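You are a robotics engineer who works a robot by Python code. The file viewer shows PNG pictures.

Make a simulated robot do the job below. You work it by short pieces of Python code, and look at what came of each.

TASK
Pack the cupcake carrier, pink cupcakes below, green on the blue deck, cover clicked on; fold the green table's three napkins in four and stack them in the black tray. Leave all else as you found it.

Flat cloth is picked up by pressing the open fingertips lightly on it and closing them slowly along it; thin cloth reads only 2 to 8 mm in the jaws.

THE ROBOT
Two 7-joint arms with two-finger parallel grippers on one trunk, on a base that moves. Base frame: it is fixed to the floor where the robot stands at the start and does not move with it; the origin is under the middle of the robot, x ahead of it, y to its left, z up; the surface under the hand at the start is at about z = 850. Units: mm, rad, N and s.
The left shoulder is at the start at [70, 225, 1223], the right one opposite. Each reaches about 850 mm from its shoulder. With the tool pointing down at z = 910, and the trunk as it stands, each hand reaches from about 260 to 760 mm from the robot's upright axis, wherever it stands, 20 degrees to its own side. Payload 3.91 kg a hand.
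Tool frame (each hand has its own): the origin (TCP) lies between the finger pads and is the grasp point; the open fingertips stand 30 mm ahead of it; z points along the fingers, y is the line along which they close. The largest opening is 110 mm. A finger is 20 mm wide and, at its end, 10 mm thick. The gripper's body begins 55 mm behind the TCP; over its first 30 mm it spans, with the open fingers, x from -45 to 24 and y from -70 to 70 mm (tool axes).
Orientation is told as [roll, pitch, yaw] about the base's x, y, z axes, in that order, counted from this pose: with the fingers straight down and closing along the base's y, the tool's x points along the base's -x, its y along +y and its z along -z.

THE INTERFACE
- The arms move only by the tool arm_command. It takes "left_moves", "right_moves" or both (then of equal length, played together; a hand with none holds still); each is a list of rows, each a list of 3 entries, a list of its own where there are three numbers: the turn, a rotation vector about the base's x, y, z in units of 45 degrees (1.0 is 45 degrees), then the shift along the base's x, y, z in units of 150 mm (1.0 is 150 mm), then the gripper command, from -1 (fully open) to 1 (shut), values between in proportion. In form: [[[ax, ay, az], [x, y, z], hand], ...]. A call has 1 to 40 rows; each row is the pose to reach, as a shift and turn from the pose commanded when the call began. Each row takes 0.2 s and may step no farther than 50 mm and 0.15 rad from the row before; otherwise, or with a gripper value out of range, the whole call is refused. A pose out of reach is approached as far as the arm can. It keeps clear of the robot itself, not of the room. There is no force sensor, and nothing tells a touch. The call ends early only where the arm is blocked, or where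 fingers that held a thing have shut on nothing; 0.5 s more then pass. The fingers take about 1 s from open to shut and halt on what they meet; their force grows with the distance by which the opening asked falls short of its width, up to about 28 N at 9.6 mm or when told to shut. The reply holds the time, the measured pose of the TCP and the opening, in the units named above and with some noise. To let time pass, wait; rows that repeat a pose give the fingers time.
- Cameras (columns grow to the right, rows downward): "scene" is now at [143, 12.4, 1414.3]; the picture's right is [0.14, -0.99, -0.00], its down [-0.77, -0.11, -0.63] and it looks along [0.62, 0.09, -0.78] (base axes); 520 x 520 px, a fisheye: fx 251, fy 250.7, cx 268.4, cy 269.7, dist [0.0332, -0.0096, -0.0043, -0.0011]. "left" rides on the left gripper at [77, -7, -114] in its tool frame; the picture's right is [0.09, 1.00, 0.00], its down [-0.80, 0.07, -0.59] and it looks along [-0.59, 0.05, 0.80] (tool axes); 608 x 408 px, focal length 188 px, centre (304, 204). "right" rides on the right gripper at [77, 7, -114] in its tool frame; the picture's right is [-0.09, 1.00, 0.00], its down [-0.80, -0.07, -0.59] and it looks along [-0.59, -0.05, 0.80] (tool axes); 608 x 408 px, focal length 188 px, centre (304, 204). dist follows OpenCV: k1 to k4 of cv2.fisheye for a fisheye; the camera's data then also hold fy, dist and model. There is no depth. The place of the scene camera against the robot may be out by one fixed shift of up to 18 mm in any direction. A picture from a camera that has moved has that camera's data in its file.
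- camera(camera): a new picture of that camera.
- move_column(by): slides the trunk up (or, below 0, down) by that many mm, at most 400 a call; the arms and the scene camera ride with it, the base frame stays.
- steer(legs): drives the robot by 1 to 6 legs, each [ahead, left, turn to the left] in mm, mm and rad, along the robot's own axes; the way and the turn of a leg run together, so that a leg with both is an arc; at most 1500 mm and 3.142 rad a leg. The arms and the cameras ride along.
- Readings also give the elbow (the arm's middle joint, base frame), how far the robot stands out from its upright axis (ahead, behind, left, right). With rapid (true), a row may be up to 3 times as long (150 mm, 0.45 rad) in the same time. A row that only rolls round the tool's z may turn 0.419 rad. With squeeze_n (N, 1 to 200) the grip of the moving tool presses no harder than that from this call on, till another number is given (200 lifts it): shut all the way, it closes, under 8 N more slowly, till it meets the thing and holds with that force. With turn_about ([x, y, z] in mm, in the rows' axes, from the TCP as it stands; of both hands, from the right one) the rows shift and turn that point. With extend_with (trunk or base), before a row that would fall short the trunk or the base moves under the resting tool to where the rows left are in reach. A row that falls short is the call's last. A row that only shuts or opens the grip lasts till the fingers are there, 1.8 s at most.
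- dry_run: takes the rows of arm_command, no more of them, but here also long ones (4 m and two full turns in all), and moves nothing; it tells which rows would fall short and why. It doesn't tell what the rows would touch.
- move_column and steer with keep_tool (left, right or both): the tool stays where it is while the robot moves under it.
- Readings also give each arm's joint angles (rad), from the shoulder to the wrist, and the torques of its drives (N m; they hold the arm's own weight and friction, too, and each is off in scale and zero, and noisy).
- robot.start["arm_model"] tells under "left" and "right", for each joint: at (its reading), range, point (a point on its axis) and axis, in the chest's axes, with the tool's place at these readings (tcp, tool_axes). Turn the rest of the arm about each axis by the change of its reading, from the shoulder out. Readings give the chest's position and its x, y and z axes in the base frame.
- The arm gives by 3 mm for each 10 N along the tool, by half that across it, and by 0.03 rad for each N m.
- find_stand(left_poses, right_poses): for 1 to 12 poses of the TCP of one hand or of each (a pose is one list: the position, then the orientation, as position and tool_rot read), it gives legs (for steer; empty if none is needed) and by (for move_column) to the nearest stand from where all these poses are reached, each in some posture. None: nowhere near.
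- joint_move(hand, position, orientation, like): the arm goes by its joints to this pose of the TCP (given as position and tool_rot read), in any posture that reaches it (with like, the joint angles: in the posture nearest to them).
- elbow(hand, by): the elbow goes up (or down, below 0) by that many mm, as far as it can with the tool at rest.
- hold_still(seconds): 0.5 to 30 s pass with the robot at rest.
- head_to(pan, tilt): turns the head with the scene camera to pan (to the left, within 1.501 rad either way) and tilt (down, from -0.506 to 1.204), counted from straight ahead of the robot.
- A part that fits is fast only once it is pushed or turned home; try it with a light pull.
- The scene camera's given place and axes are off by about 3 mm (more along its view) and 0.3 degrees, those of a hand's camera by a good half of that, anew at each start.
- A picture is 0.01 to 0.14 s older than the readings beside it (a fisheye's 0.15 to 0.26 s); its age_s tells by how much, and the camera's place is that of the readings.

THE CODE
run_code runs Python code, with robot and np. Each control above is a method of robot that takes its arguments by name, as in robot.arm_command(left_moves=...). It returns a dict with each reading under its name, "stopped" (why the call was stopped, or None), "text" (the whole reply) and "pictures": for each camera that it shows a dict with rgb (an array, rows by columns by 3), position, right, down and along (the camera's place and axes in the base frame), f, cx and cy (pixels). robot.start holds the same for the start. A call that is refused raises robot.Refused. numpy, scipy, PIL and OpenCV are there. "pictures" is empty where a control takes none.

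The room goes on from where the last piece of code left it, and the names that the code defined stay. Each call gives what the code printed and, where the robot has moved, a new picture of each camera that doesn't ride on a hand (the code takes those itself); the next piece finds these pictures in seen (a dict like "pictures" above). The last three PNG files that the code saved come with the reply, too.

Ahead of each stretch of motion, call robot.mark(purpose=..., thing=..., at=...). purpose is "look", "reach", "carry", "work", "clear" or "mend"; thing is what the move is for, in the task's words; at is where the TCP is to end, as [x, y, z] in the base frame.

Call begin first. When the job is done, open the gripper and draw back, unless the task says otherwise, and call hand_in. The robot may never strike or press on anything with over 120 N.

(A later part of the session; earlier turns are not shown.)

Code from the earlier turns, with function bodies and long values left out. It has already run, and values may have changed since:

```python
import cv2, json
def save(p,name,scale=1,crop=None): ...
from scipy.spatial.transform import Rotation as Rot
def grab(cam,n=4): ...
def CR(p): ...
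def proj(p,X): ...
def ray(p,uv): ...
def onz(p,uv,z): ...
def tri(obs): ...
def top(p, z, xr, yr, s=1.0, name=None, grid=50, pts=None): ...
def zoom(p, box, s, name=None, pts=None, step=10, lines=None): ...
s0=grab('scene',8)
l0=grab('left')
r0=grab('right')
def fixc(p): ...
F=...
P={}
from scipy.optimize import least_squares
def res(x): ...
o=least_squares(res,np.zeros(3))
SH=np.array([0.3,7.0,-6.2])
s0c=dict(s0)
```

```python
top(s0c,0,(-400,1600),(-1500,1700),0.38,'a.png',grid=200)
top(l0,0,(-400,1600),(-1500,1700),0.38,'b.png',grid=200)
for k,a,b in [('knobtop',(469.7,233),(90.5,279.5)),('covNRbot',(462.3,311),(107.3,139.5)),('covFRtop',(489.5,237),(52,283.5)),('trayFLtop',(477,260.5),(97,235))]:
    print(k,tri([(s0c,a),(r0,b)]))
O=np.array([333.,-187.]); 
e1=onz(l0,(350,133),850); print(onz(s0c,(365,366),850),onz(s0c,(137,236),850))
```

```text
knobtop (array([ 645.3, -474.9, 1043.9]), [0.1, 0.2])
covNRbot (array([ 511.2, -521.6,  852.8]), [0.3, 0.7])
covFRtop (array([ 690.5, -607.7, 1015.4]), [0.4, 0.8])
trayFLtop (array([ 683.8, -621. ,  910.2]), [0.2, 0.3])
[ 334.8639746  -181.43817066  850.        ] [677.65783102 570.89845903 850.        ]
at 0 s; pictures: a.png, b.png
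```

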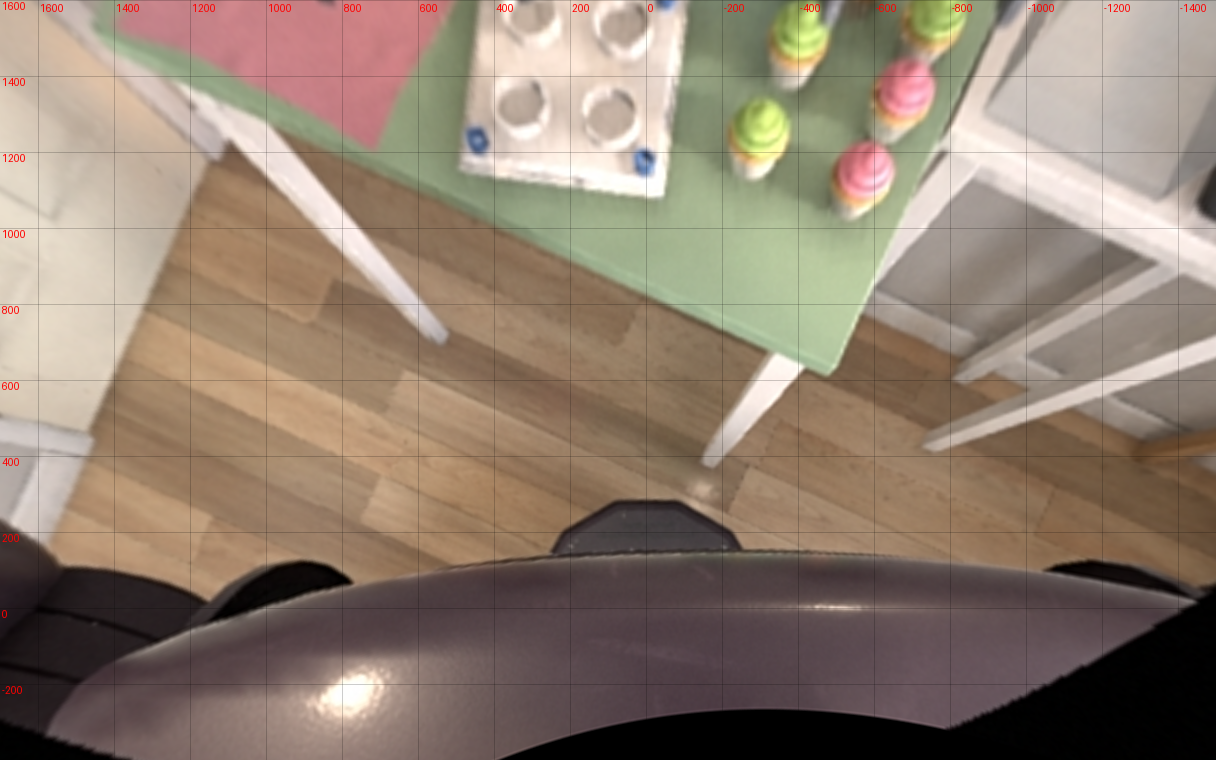

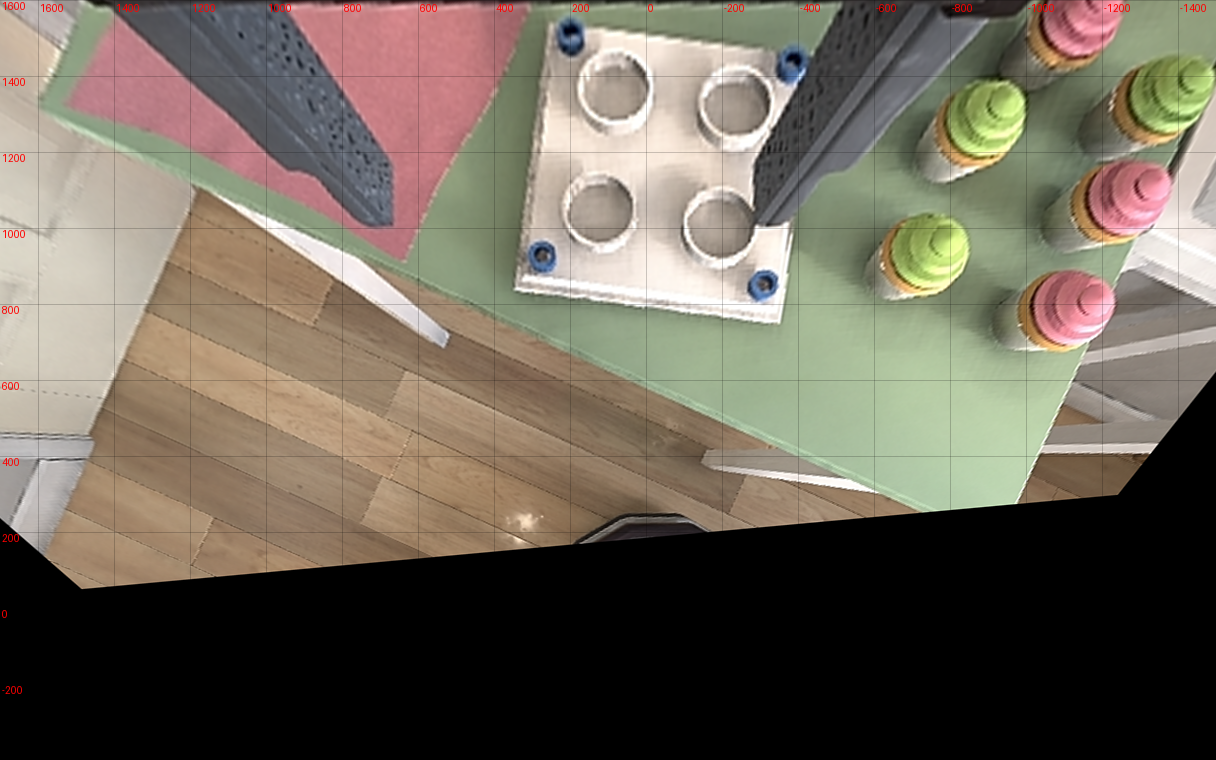

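```python
TH=-np.radians(24.5); O=np.array([335.,-184.])
nv=np.array([np.cos(TH),np.sin(TH),0]); uv_=np.array([-np.sin(TH),np.cos(TH),0])
def W(a,b,z=850.): return np.array([O[0],O[1],z])+a*nv+b*uv_
def T(X):
    X=np.asarray(X,float); d=X[...,:2]-O
    return np.stack([d@nv[:2],d@uv_[:2],X[...,2] if X.shape[-1]>2 else 0*X[...,0]],-1)
ST=robot.start
def leg_to(a,b,th,st):
    x,y,h=st['robot x, y, heading']; d=W(a,b)[:2]-[x,y]; dth=th-h
    ang=-(h+dth/2); c,s=np.cos(ang),np.sin(ang); k=1 if abs(dth)<1e-4 else (dth/2)/np.sin(dth/2)
    return [float(k*(c*d[0]-s*d[1])),float(k*(s*d[0]+c*d[1])),float(dth)]
lg=leg_to(-230,330,TH,ST); print(lg)
robot.mark(purpose='reach',thing='pink cupcakes',at=[float(v) for v in W(281,161,1075)])
ST=robot.steer(legs=[lg]); print(ST['text'])
print(T(ST['robot x, y, heading'][:2]))
_g=grab
def grab(cam,n=4):
    p=fixc(_g(cam,n))
    return p
s1=grab('scene',8); l1=grab('left'); r1=grab('right')
save(s1,'a.png',2.5,(20,120,520,460)); save(l1,'b.png',2); save(r1,'c.png',2)
```

```text
[211.00299207736103, 265.37841728895245, -0.4246056667386107]
time: 2.8
left_position: [765.9, 147.3, 1112.8]
left_tool_rot: [0.0, 0.003, -0.421]
left_gripper_width: 109.9
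left_joint angles: [2.367, 0.496, -2.149, 1.735, -1.318, 0.648, 2.69]
left_joint torques: [13.21, -0.44, 5.95, -3.57, 0.04, -0.04, 0.16]
left_elbow: [648.0, 422.0, 1410.0]
right_position: [656.3, -153.8, 1075.1]
right_tool_rot: [0.0, 0.002, -0.422]
right_gripper_width: 109.9
right_joint angles: [2.274, 0.511, -2.189, 1.676, -1.278, 0.571, 2.632]
right_joint torques: [16.93, -0.26, 7.19, -3.44, -0.13, -0.07, 0.21]
right_elbow: [371.0, -232.0, 1389.0]
trunk travel left (down, up): [-718.0, 222.0]
robot x, y, heading: [259.9, 207.9, -0.422]
stands out: [560.0, 260.0, 430.0, 440.0]
chest position: [264.2, 207.3, 1222.7]
chest axes: [[0.9125, -0.4089, -0.0047], [0.409, 0.9126, -0.0001], [0.0044, -0.0018, 1.0]]
head pan, tilt: [0.143, 0.885]
[-230.85637324  325.47035953    0.        ]
at 3 s; pictures: scene, a.png, b.png, c.png
```

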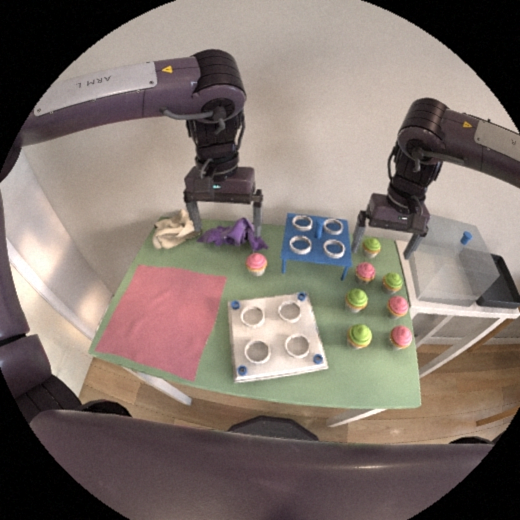

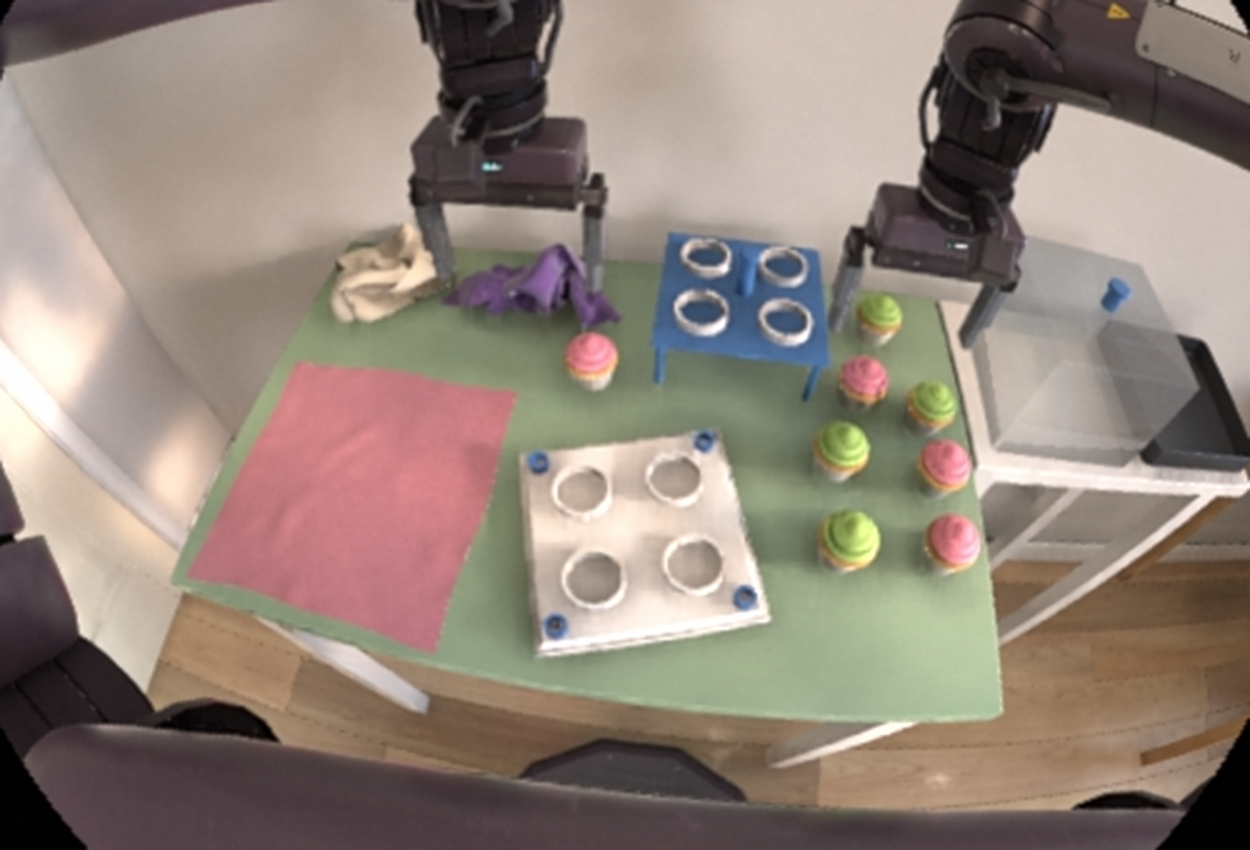

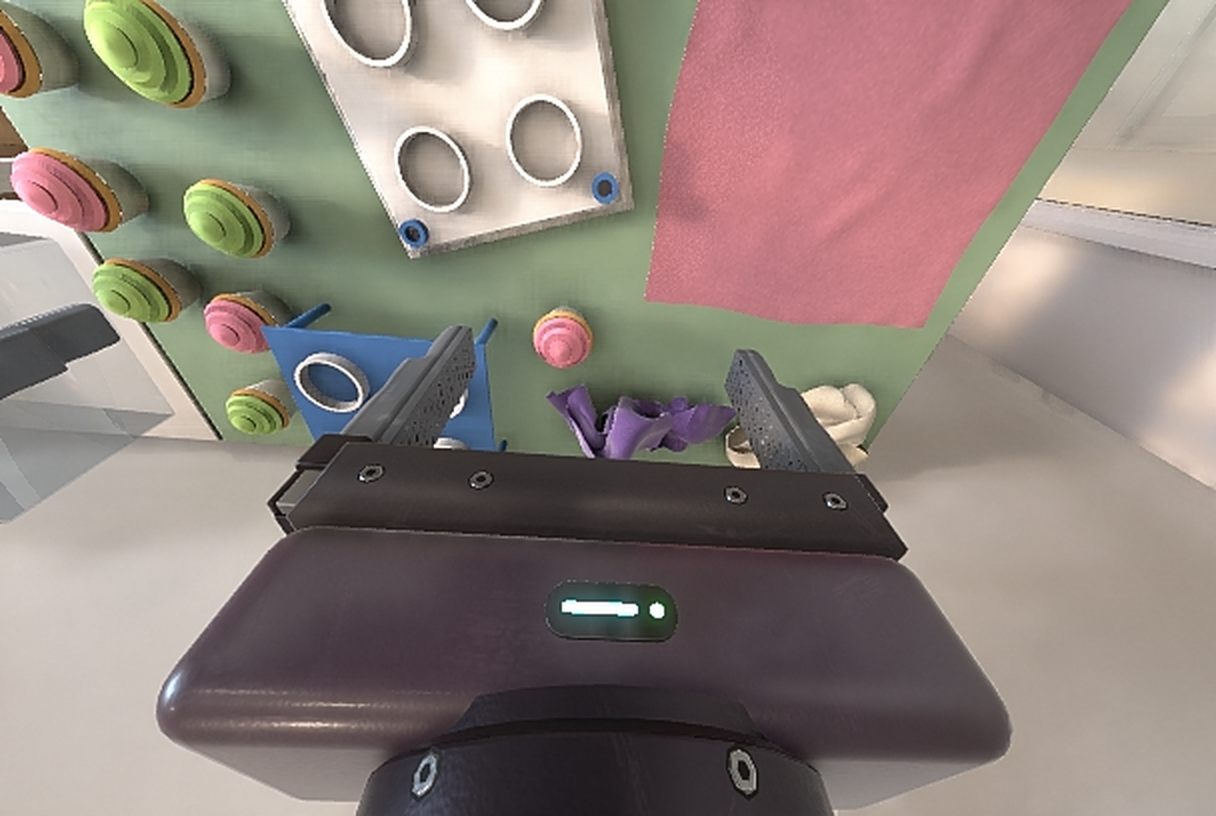

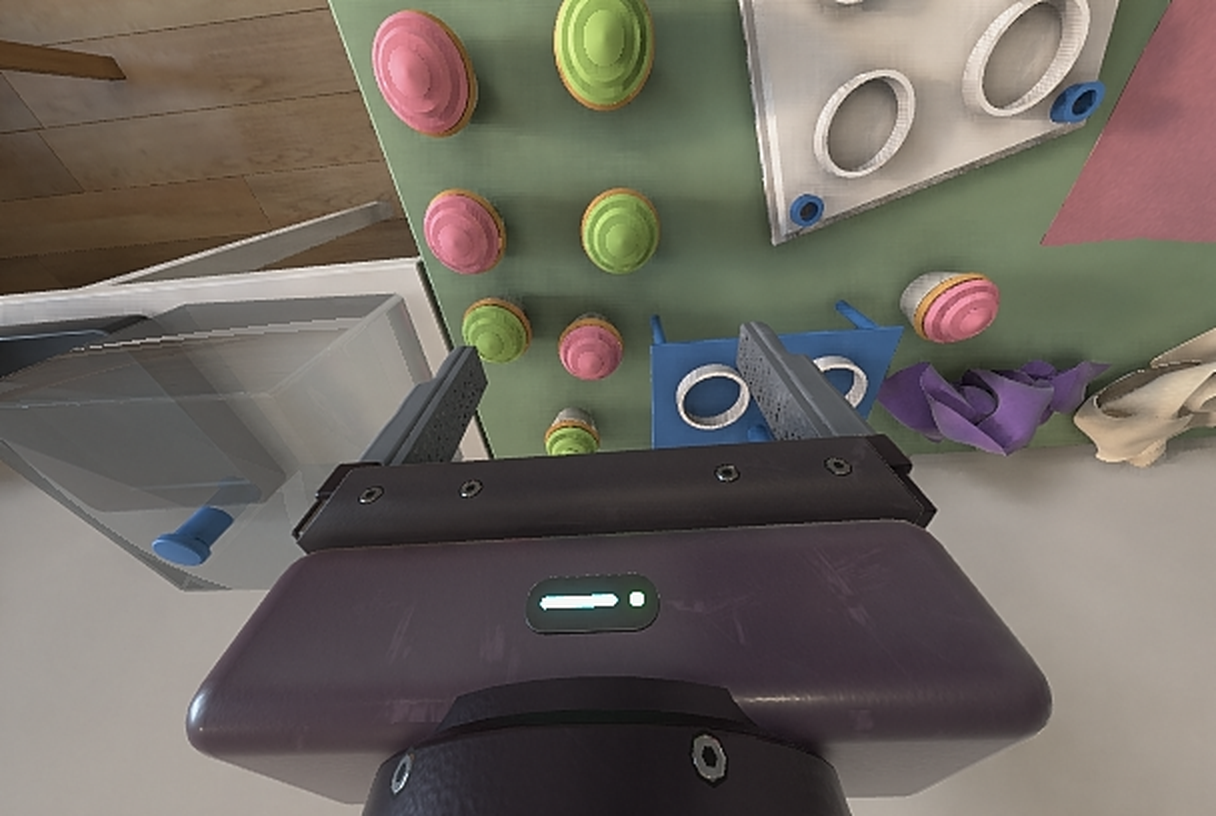

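```python
zoom(l1,(150,0,330,140),7,'a.png')
zoom(r1,(365,0,560,135),6.5,'b.png')
zoom(r1,(175,0,345,235),4.5,'c.png')
```

```text
at 3 s; pictures: a.png, b.png, c.png
```

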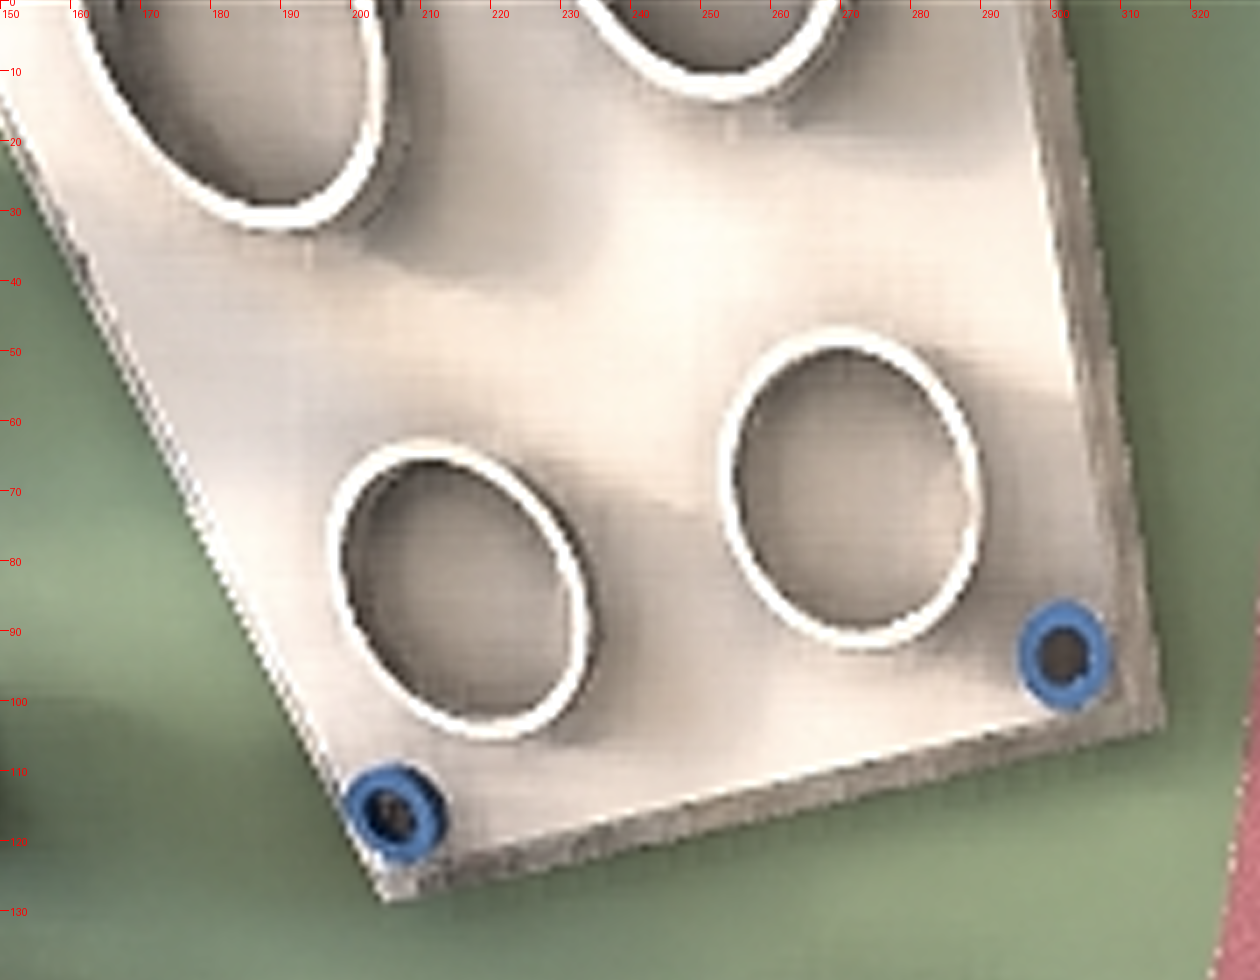

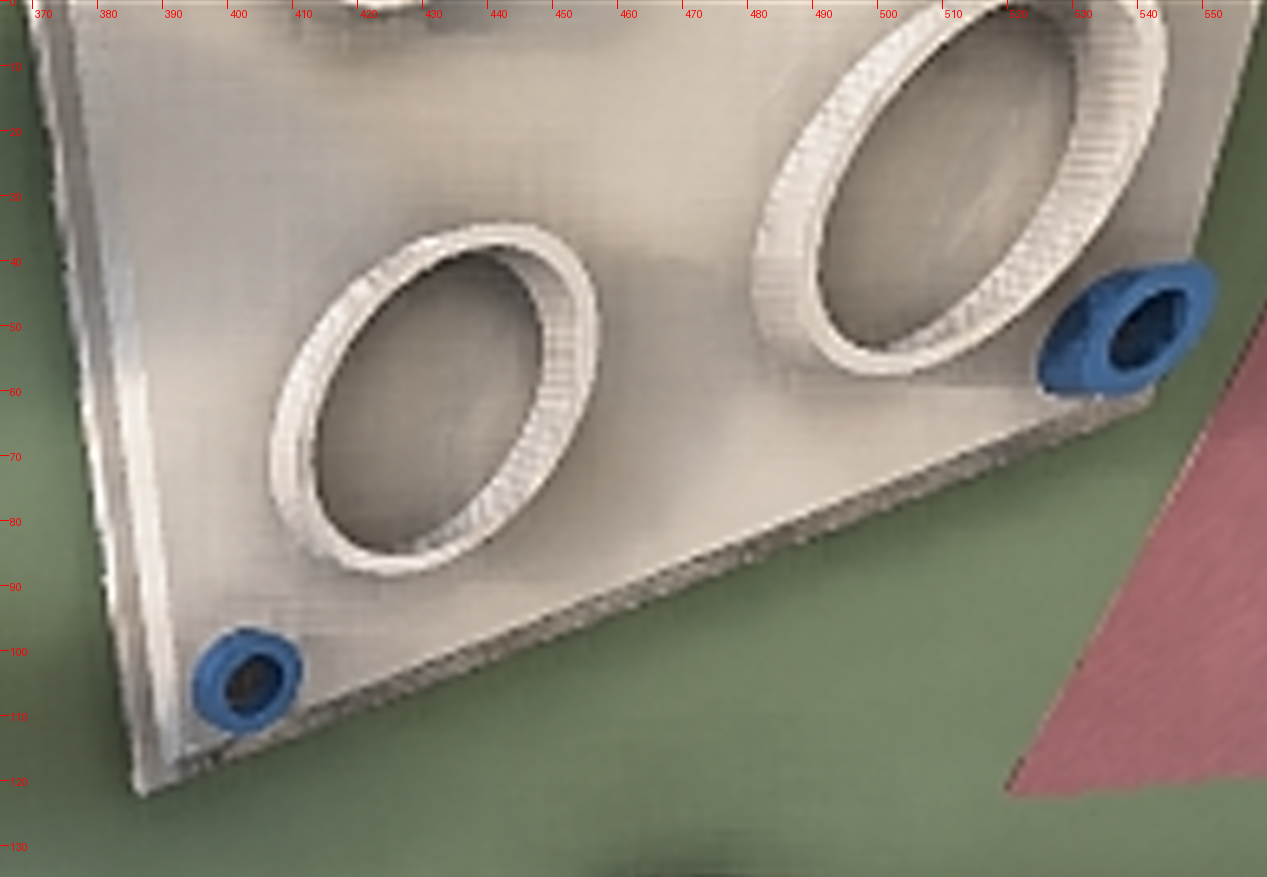

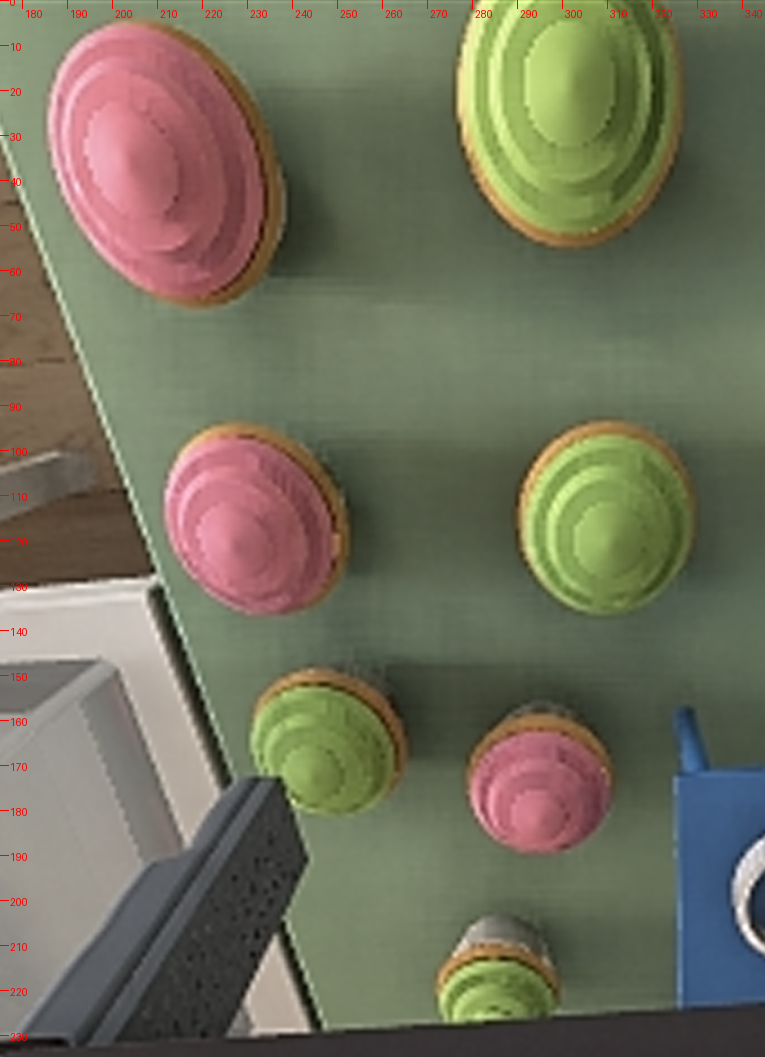

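```python
zoom(l1,(95,140,305,235),6,'a.png')
zoom(r1,(315,125,510,230),6.5,'b.png')
zoom(s1,(235,200,420,355),6.5,'c.png')
```

```text
at 3 s; pictures: a.png, b.png, c.png
```

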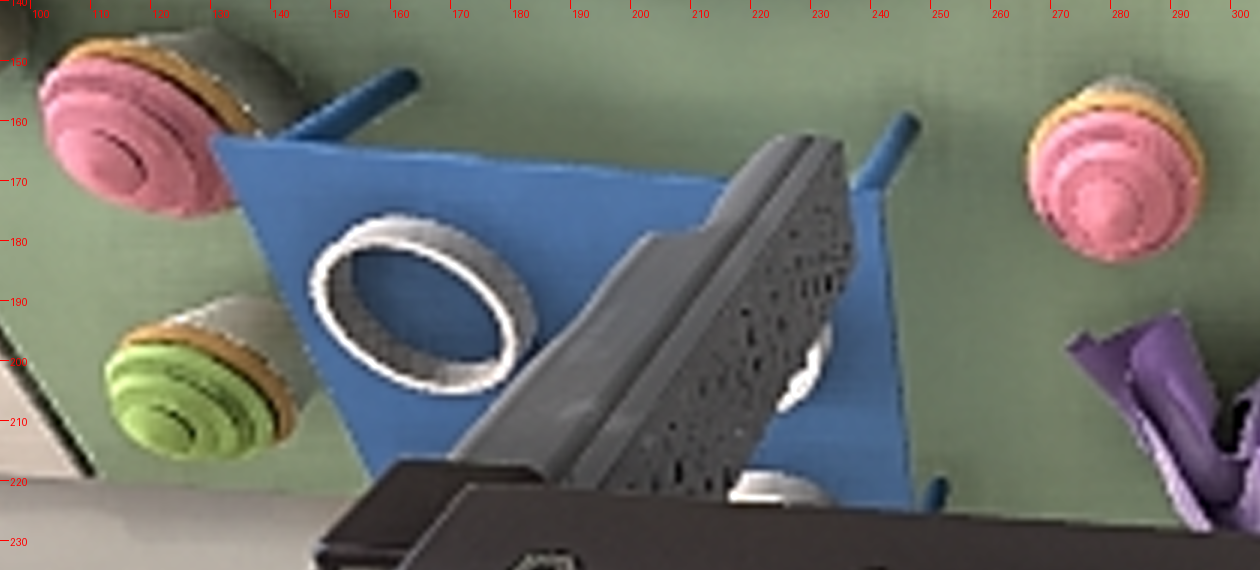

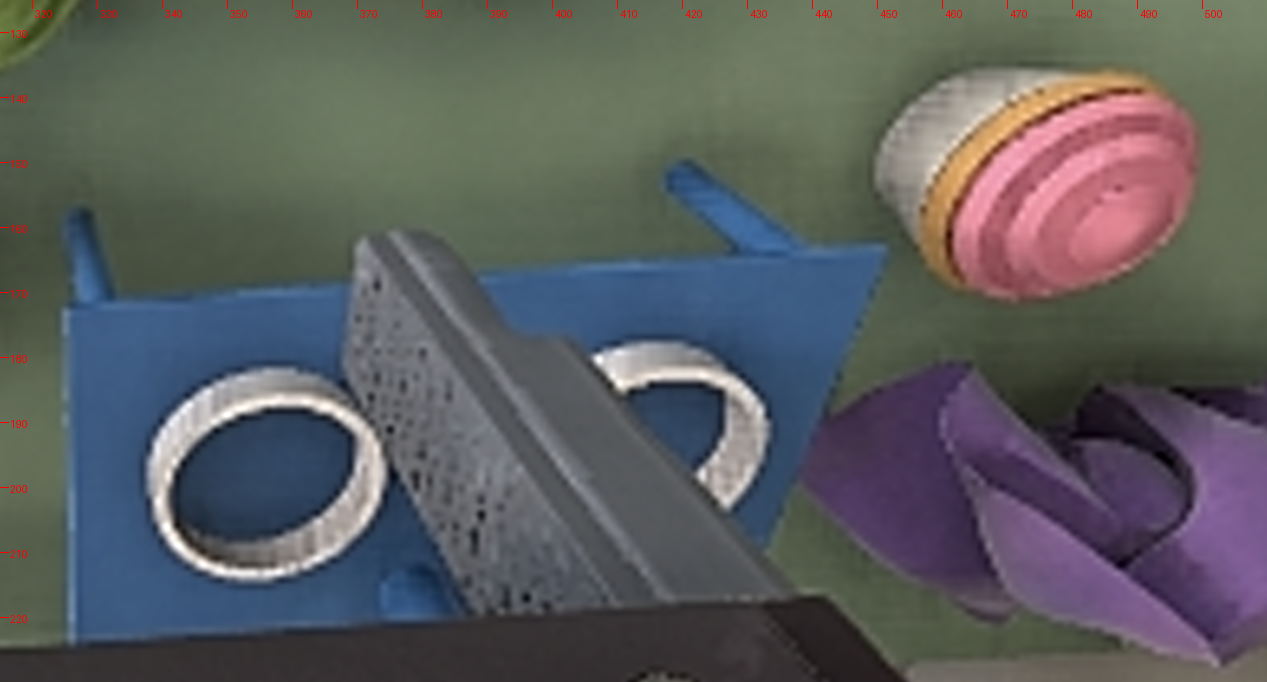

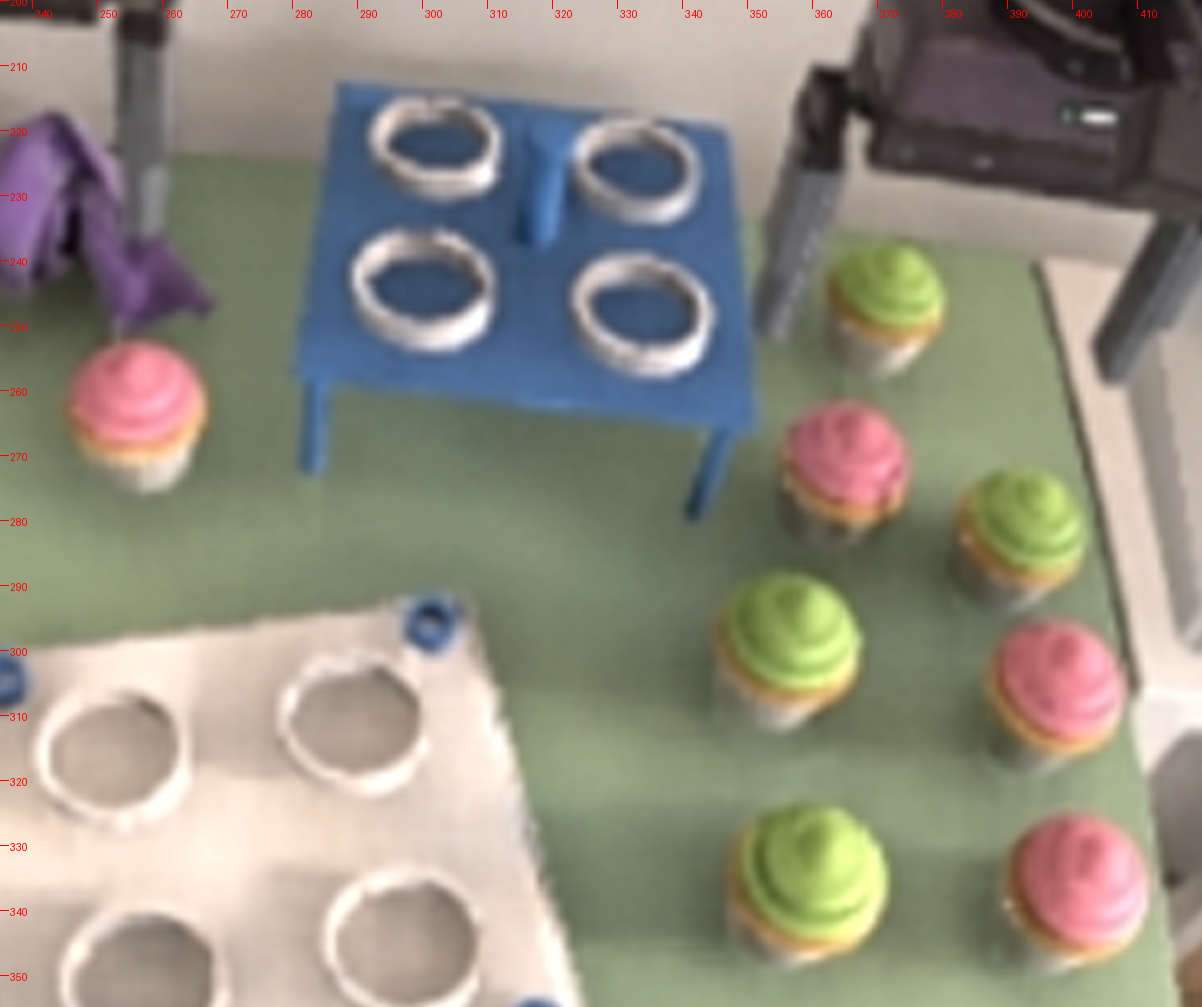

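```python
for p,c,k in [(s0,'scene',0),(l0,'left',0),(r0,'right',0),(s1,'scene',1),(l1,'left',1),(r1,'right',1)]: p['cam']=c; p['stand']=k
CAL={'left':np.zeros(6),'right':np.zeros(6),'scene':np.zeros(6)}
def cal(p,c=None):
    c=CAL[p['cam']] if c is None else c
    q=dict(p); R=CR(p)
    q['position']=p['position']+c[:3]@R
    R2=Rot.from_rotvec(c[3:]/1000).as_matrix()@R
    q['right'],q['down'],q['along']=R2
    return q
OBS=[]
def add(p,d,sig=0.5):
    for k,v in d.items(): OBS.append((p,k,np.array(v,float),sig))
add(l0,dict(sNR=(227.8,140.7),sNL=(315.2,159.7),sFR=(228.7,210.3),sFL=(298,222),cNR=(218.5,123.6),cNL=(328.5,147.8)))
add(r0,dict(sNR=(417.5,130.2),sNL=(520.2,135.0),sFL=(463.5,214.6),cNR=(403,113),cNL=(531.5,118.5),cFR=(371.2,214.3),fNR=(321.5,221.3)))
add(l1,dict(sFR=(205.6,116.3),sFL=(301.8,93.6),cFR=(204.7,129),cFL=(316.5,103.5),dNR=(130,162.7),fNR=(162.3,153),fNL=(246.3,160.5),drNR=(164,193)))
add(r1,dict(sFR=(404.1,104.5),sFL=(541.8,50.3),cFR=(386.2,122.5),cFL=(542.3,62),dNR=(324.8,172.6),dNL=(451.3,162.7),fNR=(327.3,158.7),fNL=(420,152),drNR=(357,199.8)))
add(s0,dict(sNL=(231.6,269.3),sNR=(292.2,282.3),sFL=(250.8,229.5),sFR=(303.5,239.3),cNR=(298.3,295),cNL=(222.8,277.5),cFR=(311,240),dNL=(297.5,206),dFL=(321,181.8),dFR=(368,199.7),fNL=(299.3,222.5),fNR=(345.2,242.3),drNR=(343.7,211.8),drNL=(317.5,201.5),drFR=(352.6,198.3),drFL=(327.8,189.3),dknob=(337.8,188)),0.7)
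add(s1,dict(sFR=(301.4,295.6),dNL=(280,257),dNR=(351.4,265.3),dFL=(286.8,212.5),dFR=(347.2,219.5),fNL=(283,272),fNR=(341.8,278.8),drNR=(334.2,247),drNL=(300.2,243),drFR=(333,224.8),drFL=(302,221.2),dknob=(319.7,221),sNL=(242.3,370.5),sNR=(317.8,358.7),sFL=(235.3,304.7)),0.7)
def BA(extra=None,verbose=True):
    keys=sorted({o[1] for o in OBS if sum(1 for q in OBS if q[1]==o[1])>1})
    X0=np.array([tri([(cal(o[0]),o[2]) for o in OBS if o[1]==k])[0] for k in keys])
    cams=['left','right','scene']; sg=np.concatenate([[1.5,1.5,2.5,3,3,3]]*2+[[10,10,10,5,5,5]])
    def res(x):
        C={c:x[6*i:6*i+6] for i,c in enumerate(cams)}; X=dict(zip(keys,x[18:].reshape(-1,3)))
        cache={}
        r=[x[:18]/sg]
        for p,k,uv,s in OBS:
            if k in X:
                if id(p) not in cache: cache[id(p)]=cal(p,C[p['cam']])
                r.append((proj(cache[id(p)],X[k])-uv)/s)
        if extra: r.append(extra(X))
        return np.concatenate(r)
    o=least_squares(res,np.concatenate([CAL[c] for c in cams]+[X0.ravel()]),loss='soft_l1')
    for i,c in enumerate(cams): CAL[c]=o.x[6*i:6*i+6]
    X=dict(zip(keys,o.x[18:].reshape(-1,3)))
    if verbose:
        for c in cams: print(c,CAL[c].round(1))
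        for k in keys: print(k,X[k].round(1),T(X[k]).round(1),[float(np.linalg.norm(proj(cal(p),X[k])-uv).round(1)) for p,kk,uv,s in OBS if kk==k])
    return X
def ex(X):
    r=[]
    for g in (['sNR','sNL','sFL','sFR'],['cNR','cNL','cFL','cFR'],['dNR','dNL','dFL','dFR'],['drNR','drNL','drFL','drFR']):
        Q=np.array([X[k] for k in g]); c=Q.mean(0); r+=list((Q[:,2]-c[2])/0.3)
        for i in range(3):
            a=Q[i]-c; b=Q[i+1]-c; r+=[(a[1]-b[0])/0.3,(-a[0]-b[1])/0.3]
    return np.array(r)
PX=BA(ex)
```

```text
left [-0.1 -0.4 -0.7 -0.4  0.5  0.5]
right [ 0.3  0.6  0.9  0.7  1.1 -0. ]
scene [-3.2  3.4  0.9 -0.3  2.7 -0.5]
cFL [750.7 177.2 858. ] [228.5 501.1 858. ] [0.3, 0.4]
cFR [723.9 -34.3 858. ] [291.8 297.5 858. ] [0.7, 0.5, 0.3, 0.3]
cNL [539.3 204.  857.9] [ 25.  437.7 857.9] [0.8, 0.4, 0.2]
cNR [512.5  -7.5 857.9] [ 88.3 234.2 857.9] [0.9, 0.4, 1.0]
dFL [974.8 -58.6 925.9] [530.2 379.4 925.9] [0.6, 0.7]
dFR [ 896.7 -231.5  925.8] [530.8 189.7 925.8] [0.3, 0.5]
dNL [801.9  19.4 925.8] [340.5 378.7 925.8] [0.4, 0.7, 0.9]
dNR [ 723.9 -153.4  925.8] [341.2 189.1 925.8] [0.5, 0.1, 1.2]
dknob [ 852.6 -106.5  982.2] [438.9 285.2 982.2] [0.1, 0.0]
drFL [908.8 -81.8 940.1] [479.8 330.9 940.1] [0.5, 0.3]
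drFR [ 870.6 -165.7  940.1] [479.8 238.8 940.1] [0.6, 0.5]
drNL [825.  -43.7 940.1] [387.6 330.9 940.1] [0.6, 0.3]
drNR [ 786.8 -127.5  940.1] [387.6 238.8 940.1] [0.4, 0.4, 0.8, 0.4]
fNL [806.    6.8 856. ] [349.5 369.  856. ] [0.2, 0.1, 0.1, 0.4]
fNR [ 735.3 -146.7  857.1] [348.8 199.9 857.1] [0.3, 0.0, 0.2, 0.7, 0.6]
sFL [726.4 158.6 876.4] [214.  474.1 876.4] [0.0, 0.2, 0.3, 0.2, 0.3, 0.2]
sFR [704.5  -9.4 876.4] [263.8 312.1 876.4] [0.4, 0.5, 0.1, 0.4, 0.6]
sNL [558.4 180.5 876.4] [ 52.2 424.3 876.4] [0.1, 0.2, 0.5, 0.6]
sNR [536.5  12.6 876.3] [101.9 262.4 876.3] [0.6, 0.2, 0.7, 0.3]
at 3 s; pictures: none, as the robot has not moved
```

```python
def circ(c,r,z=None,n=48):
    t=np.linspace(0,2*np.pi,n+1); z=c[2] if z is None else z
    return np.stack([c[0]+r*np.cos(t),c[1]+r*np.sin(t),np.full_like(t,z)],-1)
CK={'p1':(515,-198.6),'g1':(555.4,-97.6),'p2':(593.7,-239.5),'g2':(655.7,-140.4),'g3':(669.7,-270.6),'p3':(725,-208),'g4':(812,-283),'p4':(838,75)}
def cmask(p,col):
    im=p['rgb'].astype(float); R,G,B=im[...,0],im[...,1],im[...,2]
    S=R+G+B+1
    if col=='p': m=np.clip(((R-G)/S-0.005)/0.05,0,1)
    else: m=np.clip(((R-B)/S-0.06)/0.07,0,1)
    return m.astype(np.float32)
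# outline points of the coloured top (cake + icing)
def outline(p,k,c,n=40):
    m=cmask(p,k[0]); u0=proj(p,[c[0],c[1],893]); rr=proj(p,circ(c,27,886))-u0; out=[]
    for a in np.linspace(0,2*np.pi,n,endpoint=False):
        d=np.array([np.cos(a),np.sin(a)]); rm=np.max(rr@d); t=np.arange(rm*0.4,rm*1.5,0.1)
        q=(u0+t[:,None]*d).astype(np.float32)
        if q.min()<1 or q[:,0].max()>606: continue
        v=cv2.remap(m,q[None,:,0],q[None,:,1],cv2.INTER_LINEAR)[0]
        i=np.where(v>0.5)[0]
        if len(i)==0 or v[0]<0.5: continue
        j=np.where(v<0.5)[0]
        if len(j)==0: continue
        out.append(q[j[0]])
    return np.array(out)
def hullres(p,c,prof,pts):
    Q=np.concatenate([proj(p,circ(c,r,z,64)) for r,z in prof]).astype(np.float32)
    H=cv2.convexHull(Q*100)
    return np.array([cv2.pointPolygonTest(H,(float(u*100),float(v*100)),True)/100 for u,v in pts])
views={'p1':[l0,r0,r1],'g1':[l0,r0,r1,l1],'p2':[l0,r0,r1,l1],'g2':[l0,r0,r1,l1],'g3':[l0,r0,r1,l1],'p3':[l0,r1,l1],'g4':[l0,l1,r1],'p4':[l1,r1]}
names=list(CK)
for it in range(2):
    OL={k:[(cal(p),outline(cal(p),k,CK[k])) for p in views[k]] for k in names}
    def res(x):
        prof=[(x[0],x[1]),(x[2],x[3]),(x[4],x[5])]
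        return np.concatenate([hullres(p,x[6+2*i:8+2*i],prof,pts) for i,k in enumerate(names) for p,pts in OL[k]]+[(x[:6]-[27,882,25,895,10,908])/5])
    o=least_squares(res,np.concatenate([[27,882,25,895,10,908]]+[CK[k] for k in names]),loss='cauchy',f_scale=0.5,diff_step=1e-3)
    for i,k in enumerate(names): CK[k]=o.x[6+2*i:8+2*i]
    print(o.x[:6].round(1),np.median(abs(o.fun)))
for k in names: print(k,CK[k].round(1),T(CK[k]).round(0))
prof=[(19,851),(o.x[0],o.x[1]),(o.x[2],o.x[3])]
L=[circ(CK[k],r,z) for k in names for r,z in prof]
zoom(cal(l1),(0,0,305,235),4,'a.png',lines=L,step=20); zoom(cal(l0),(60,90,200,255),6,'b.png',lines=L);zoom(cal(r1),(175,0,510,235),4,'c.png',lines=L,step=20)
```

```text
[ 30.4 885.5  27.6 895.1  16.9 907.1] 0.4058852235369925
[ 30.4 885.5  27.8 894.7  15.9 907.8] 0.41442676323774125
p1 [ 513.8 -200.4] [170.  59.   0.]
g1 [553.9 -99.2] [164. 168.   0.]
p2 [ 593.  -239.8] [258.  56.   0.]
g2 [ 647.6 -138.4] [266. 171.   0.]
g3 [ 665.6 -268. ] [336.  61.   0.]
p3 [ 720.3 -207.1] [360. 139.   0.]
g4 [ 804.6 -280.2] [467. 107.   0.]
p4 [835.9  76.6] [348. 445.   0.]
at 3 s; pictures: a.png, b.png, c.png
```

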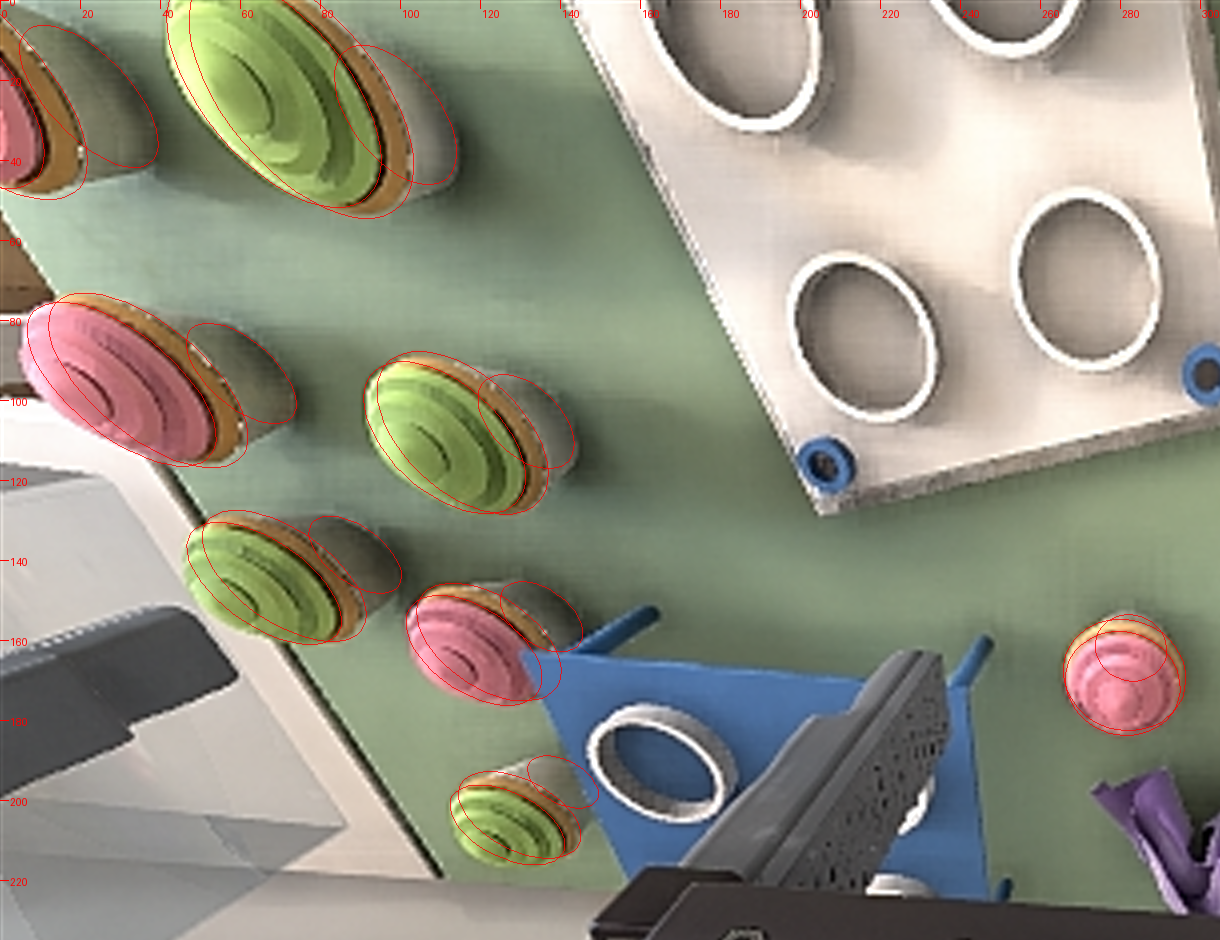

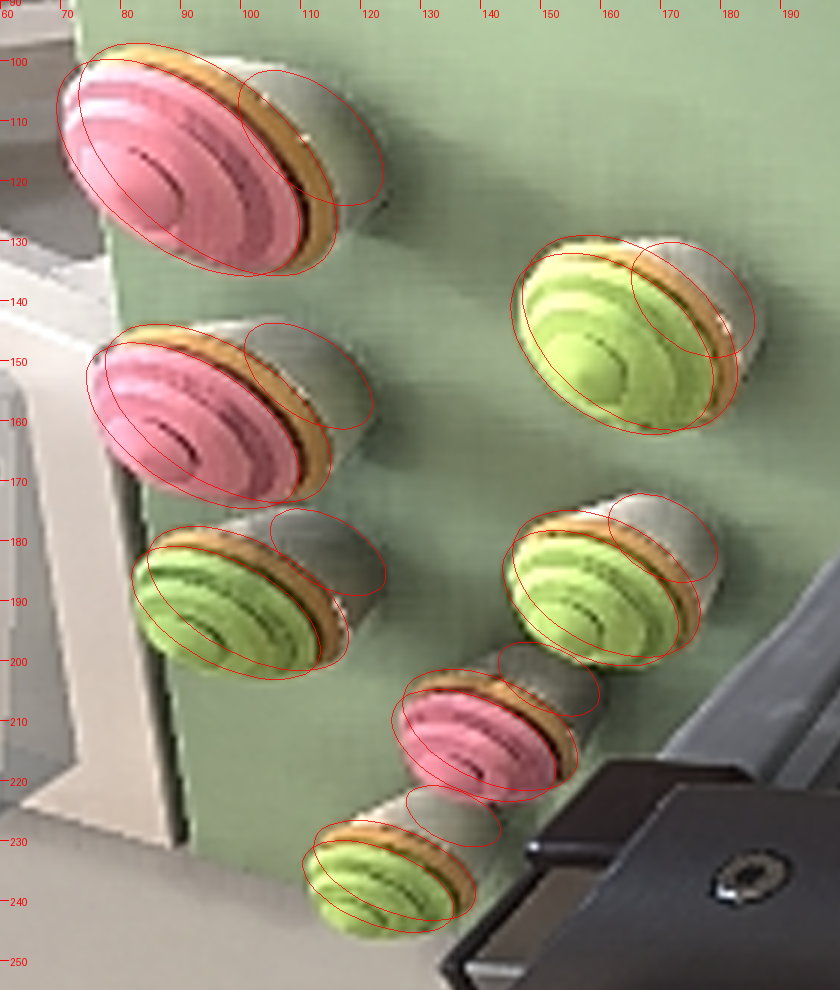

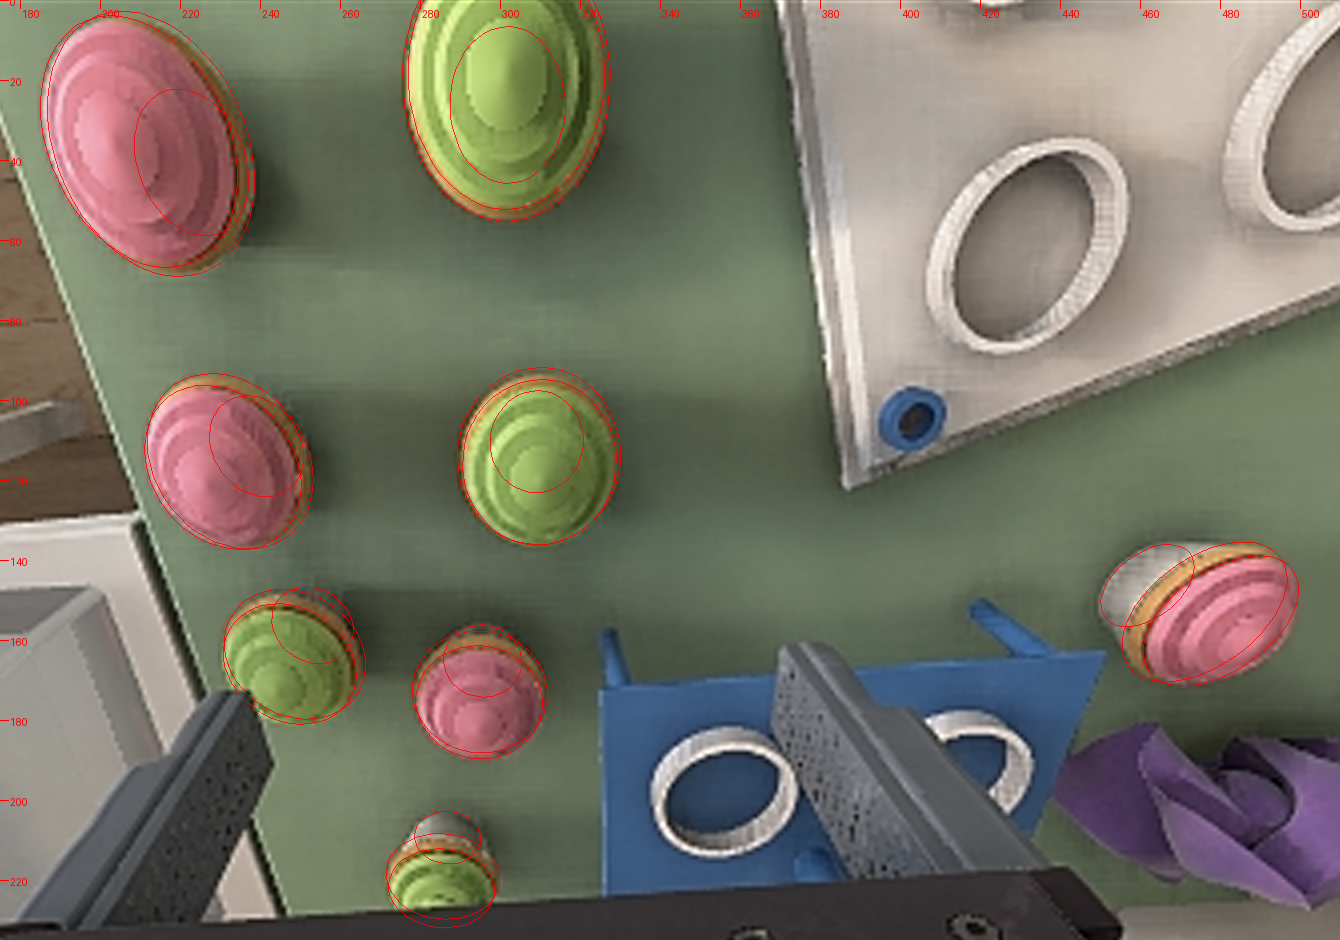

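```python
R0=np.diag([-1.,1,-1])
def RM(yaw,pitch=0,roll=0): return Rot.from_euler('xyz',[roll,pitch,yaw]).as_matrix()@R0
def RPY(R): return Rot.from_matrix(R@R0).as_euler('xyz')
def meas(h,st=None):
    st=st or ST; r=st[h+'_tool_rot']
    return np.array(st[h+'_position'],float),RM(r[2],r[1],r[0])
def gw(w): return float(np.clip(1-2*w/110,-1,1))
GR={'left':-1.,'right':-1.}
CMD={h:meas(h) for h in GR}
def plan(p0,Rs,g0,wps,v=42,acc=16,w=0.13,vend=None):
    """wps: dict(p,R,g,r,v): g is ramped along the leg that ends at the waypoint; r = corner radius; v = top speed on that leg"""
    P=[np.array(p0,float)];RR=[Rs];G=[g0];rad=[0];V=[v]
    for q in wps:
        P.append(np.array(q.get('p',P[-1]),float));RR.append(q.get('R',RR[-1]));G.append(q.get('g',G[-1]));rad.append(q.get('r',40));V.append(q.get('v',v))
    n=len(P)-1
    from scipy.spatial.transform import Slerp
    sl=Slerp(np.arange(n+1),Rot.from_matrix(np.array(RR)))
    Ls=[max(np.linalg.norm(P[i+1]-P[i]),1e-6) for i in range(n)]
    us=np.linspace(0,n,n*200+1); pos=np.stack([np.interp(us,np.arange(n+1),np.array(P)[:,k]) for k in range(3)],-1)
    for i in range(1,n):
        r=min(rad[i],Ls[i-1]*0.5,Ls[i]*0.5)
        if r<1: continue
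        a,b=r/Ls[i-1],r/Ls[i]; m=(us>=i-a)&(us<=i+b); t=np.where(us[m]<i,(us[m]-(i-a))/a*0.5,0.5+(us[m]-i)/b*0.5)[:,None]
        A=P[i]+(P[i-1]-P[i])*a;B=P[i]+(P[i+1]-P[i])*b
        pos[m]=(1-t)**2*A+2*t*(1-t)*P[i]+t**2*B
    rot=sl(us); dr=(rot[1:]*rot[:-1].inv()).magnitude(); dp=np.linalg.norm(np.diff(pos,axis=0),axis=1)
    ds=np.maximum(np.hypot(dp,dr*v/w),1e-6)
    vm=np.array([V[min(int(np.ceil(u)),n)] if u>0 else V[1] for u in us],float)
    tg=np.diff(pos,axis=0)/np.maximum(dp,1e-9)[:,None]; cur=np.linalg.norm(np.diff(tg,axis=0),axis=1)/np.maximum(0.5*(ds[1:]+ds[:-1]),1e-6)
    vm[1:-1]=np.minimum(vm[1:-1],np.maximum(np.sqrt(1.6*acc/np.maximum(cur,1e-9)),6))
    vm[0]=0; vm[-1]=vend or 0
    for i in range(len(ds)): vm[i+1]=min(vm[i+1],np.sqrt(vm[i]**2+2*acc*ds[i]))
    for i in range(len(ds)-1,-1,-1): vm[i]=min(vm[i],np.sqrt(vm[i+1]**2+2*acc*0.7*ds[i]))
    tt=np.concatenate([[0],np.cumsum(ds/np.maximum(0.5*(vm[1:]+vm[:-1]),1e-6))])
    N=max(1,int(np.ceil(tt[-1]))); ts=np.linspace(0,tt[-1],N+1)[1:]; uu=np.clip(np.interp(ts,tt,us),0,n)
    pp=np.stack([np.interp(ts,tt,pos[:,k]) for k in range(3)],-1)
    return [(pp[i],sl(uu[i]).as_matrix(),float(np.interp(uu[i],np.arange(n+1),G))) for i in range(N)]
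def torows(base,seq):
    return [[[float(x) for x in Rot.from_matrix(R@base[1].T).as_rotvec()/(np.pi/4)],[float(x) for x in (p-base[0])/150],float(g)] for p,R,g in seq]
def show(st=None):
    st=st or ST
    for h in ('left','right'):
        print(h,np.round(st[h+'_position'],1),'T',T(st[h+'_position']).round(1),np.round(st[h+'_tool_rot'],3),'w',st[h+'_gripper_width'],'q',st[h+'_joint angles'])
    print('t',st['time'],'stopped',st['stopped'])
def play(seqs,contact=False,dry=False,quiet=False,**kw):
    global ST
    N=max(len(s) for s in seqs.values()); seqs={h:list(s)+[s[-1]]*(N-len(s)) for h,s in seqs.items()}
    base={h:(CMD[h] if contact else meas(h)) for h in seqs}
    if dry:
        k=int(np.ceil(N/40)); r=robot.dry_run(**{h+'_moves':torows(base[h],s[k-1::k] if k>1 else s) for h,s in seqs.items()}); print(N,'rows;',r['text']); return r
    for i in range(0,N,40):
        ST=robot.arm_command(**{h+'_moves':torows(base[h],s[i:i+40]) for h,s in seqs.items()},**kw)
        for h,s in seqs.items():
            e=s[i:i+40][-1]; base[h]=CMD[h]=(e[0],e[1]); GR[h]=e[2]
        if ST['stopped']:
            print('STOPPED',ST['text'])
            for h in seqs: CMD[h]=meas(h)
            break
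    if not quiet: show()
    return ST
def path(h,wps,contact=False,**k):
    b=CMD[h] if contact else meas(h)
    return plan(b[0],b[1],GR[h],wps,**k)
def go(h,wps,contact=False,dry=False,quiet=False,pk={},**kw): return play({h:path(h,wps,contact,**pk)},contact,dry,quiet,**kw)
def grip(h,g,n=1,**kw):
    hs=[h] if isinstance(h,str) else h
    return play({k:[(CMD[k][0],CMD[k][1],g)]*n for k in hs},contact=True,**kw)
def mark(pu,th,at): robot.mark(purpose=pu,thing=th,at=[float(x) for x in at])
_g2=grab
def grab(cam,n=4):
    p=_g2(cam,n); p['cam']=cam; return p
CC=np.array([631.5,85.5]); CY=np.radians(-7.42)
def car(x,y,z): return np.array([CC[0]+x*np.cos(CY)-y*np.sin(CY),CC[1]+x*np.sin(CY)+y*np.cos(CY),z])
RING={'NR':(-46,-46),'NL':(-46,46),'FL':(46,46),'FR':(46,-46)}
L=[circ(car(*RING[k],z),r) for k in RING for r,z in [(26,879),(29,879),(26,866)]]+[circ(car(sx*84.7,sy*84.7,z),r) for sx in(-1,1) for sy in (-1,1) for r,z in [(5.5,876.4),(10,876.4),(10,866)]]
L+=[[car(sx*h,sy*h,z) for sx,sy in [(1,1),(1,-1),(-1,-1),(-1,1),(1,1)]] for h,z in [(106.6,857.9),(100,866)]]
zoom(cal(r1),(365,0,560,135),6.5,'a.png',lines=L); zoom(cal(l1),(150,0,330,140),7,'b.png',lines=L);zoom(cal(r0),(365,105,540,225),7,'c.png',lines=L)
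go('left',[dict(p=[*CK['p4'],985],R=RM(CY),g=gw(80)),dict(p=[*CK['p4'],902],v=25)],dry=True)
```

```text
11 rows; every row is in reach
at 3 s; pictures: scene, a.png, b.png, c.png
```

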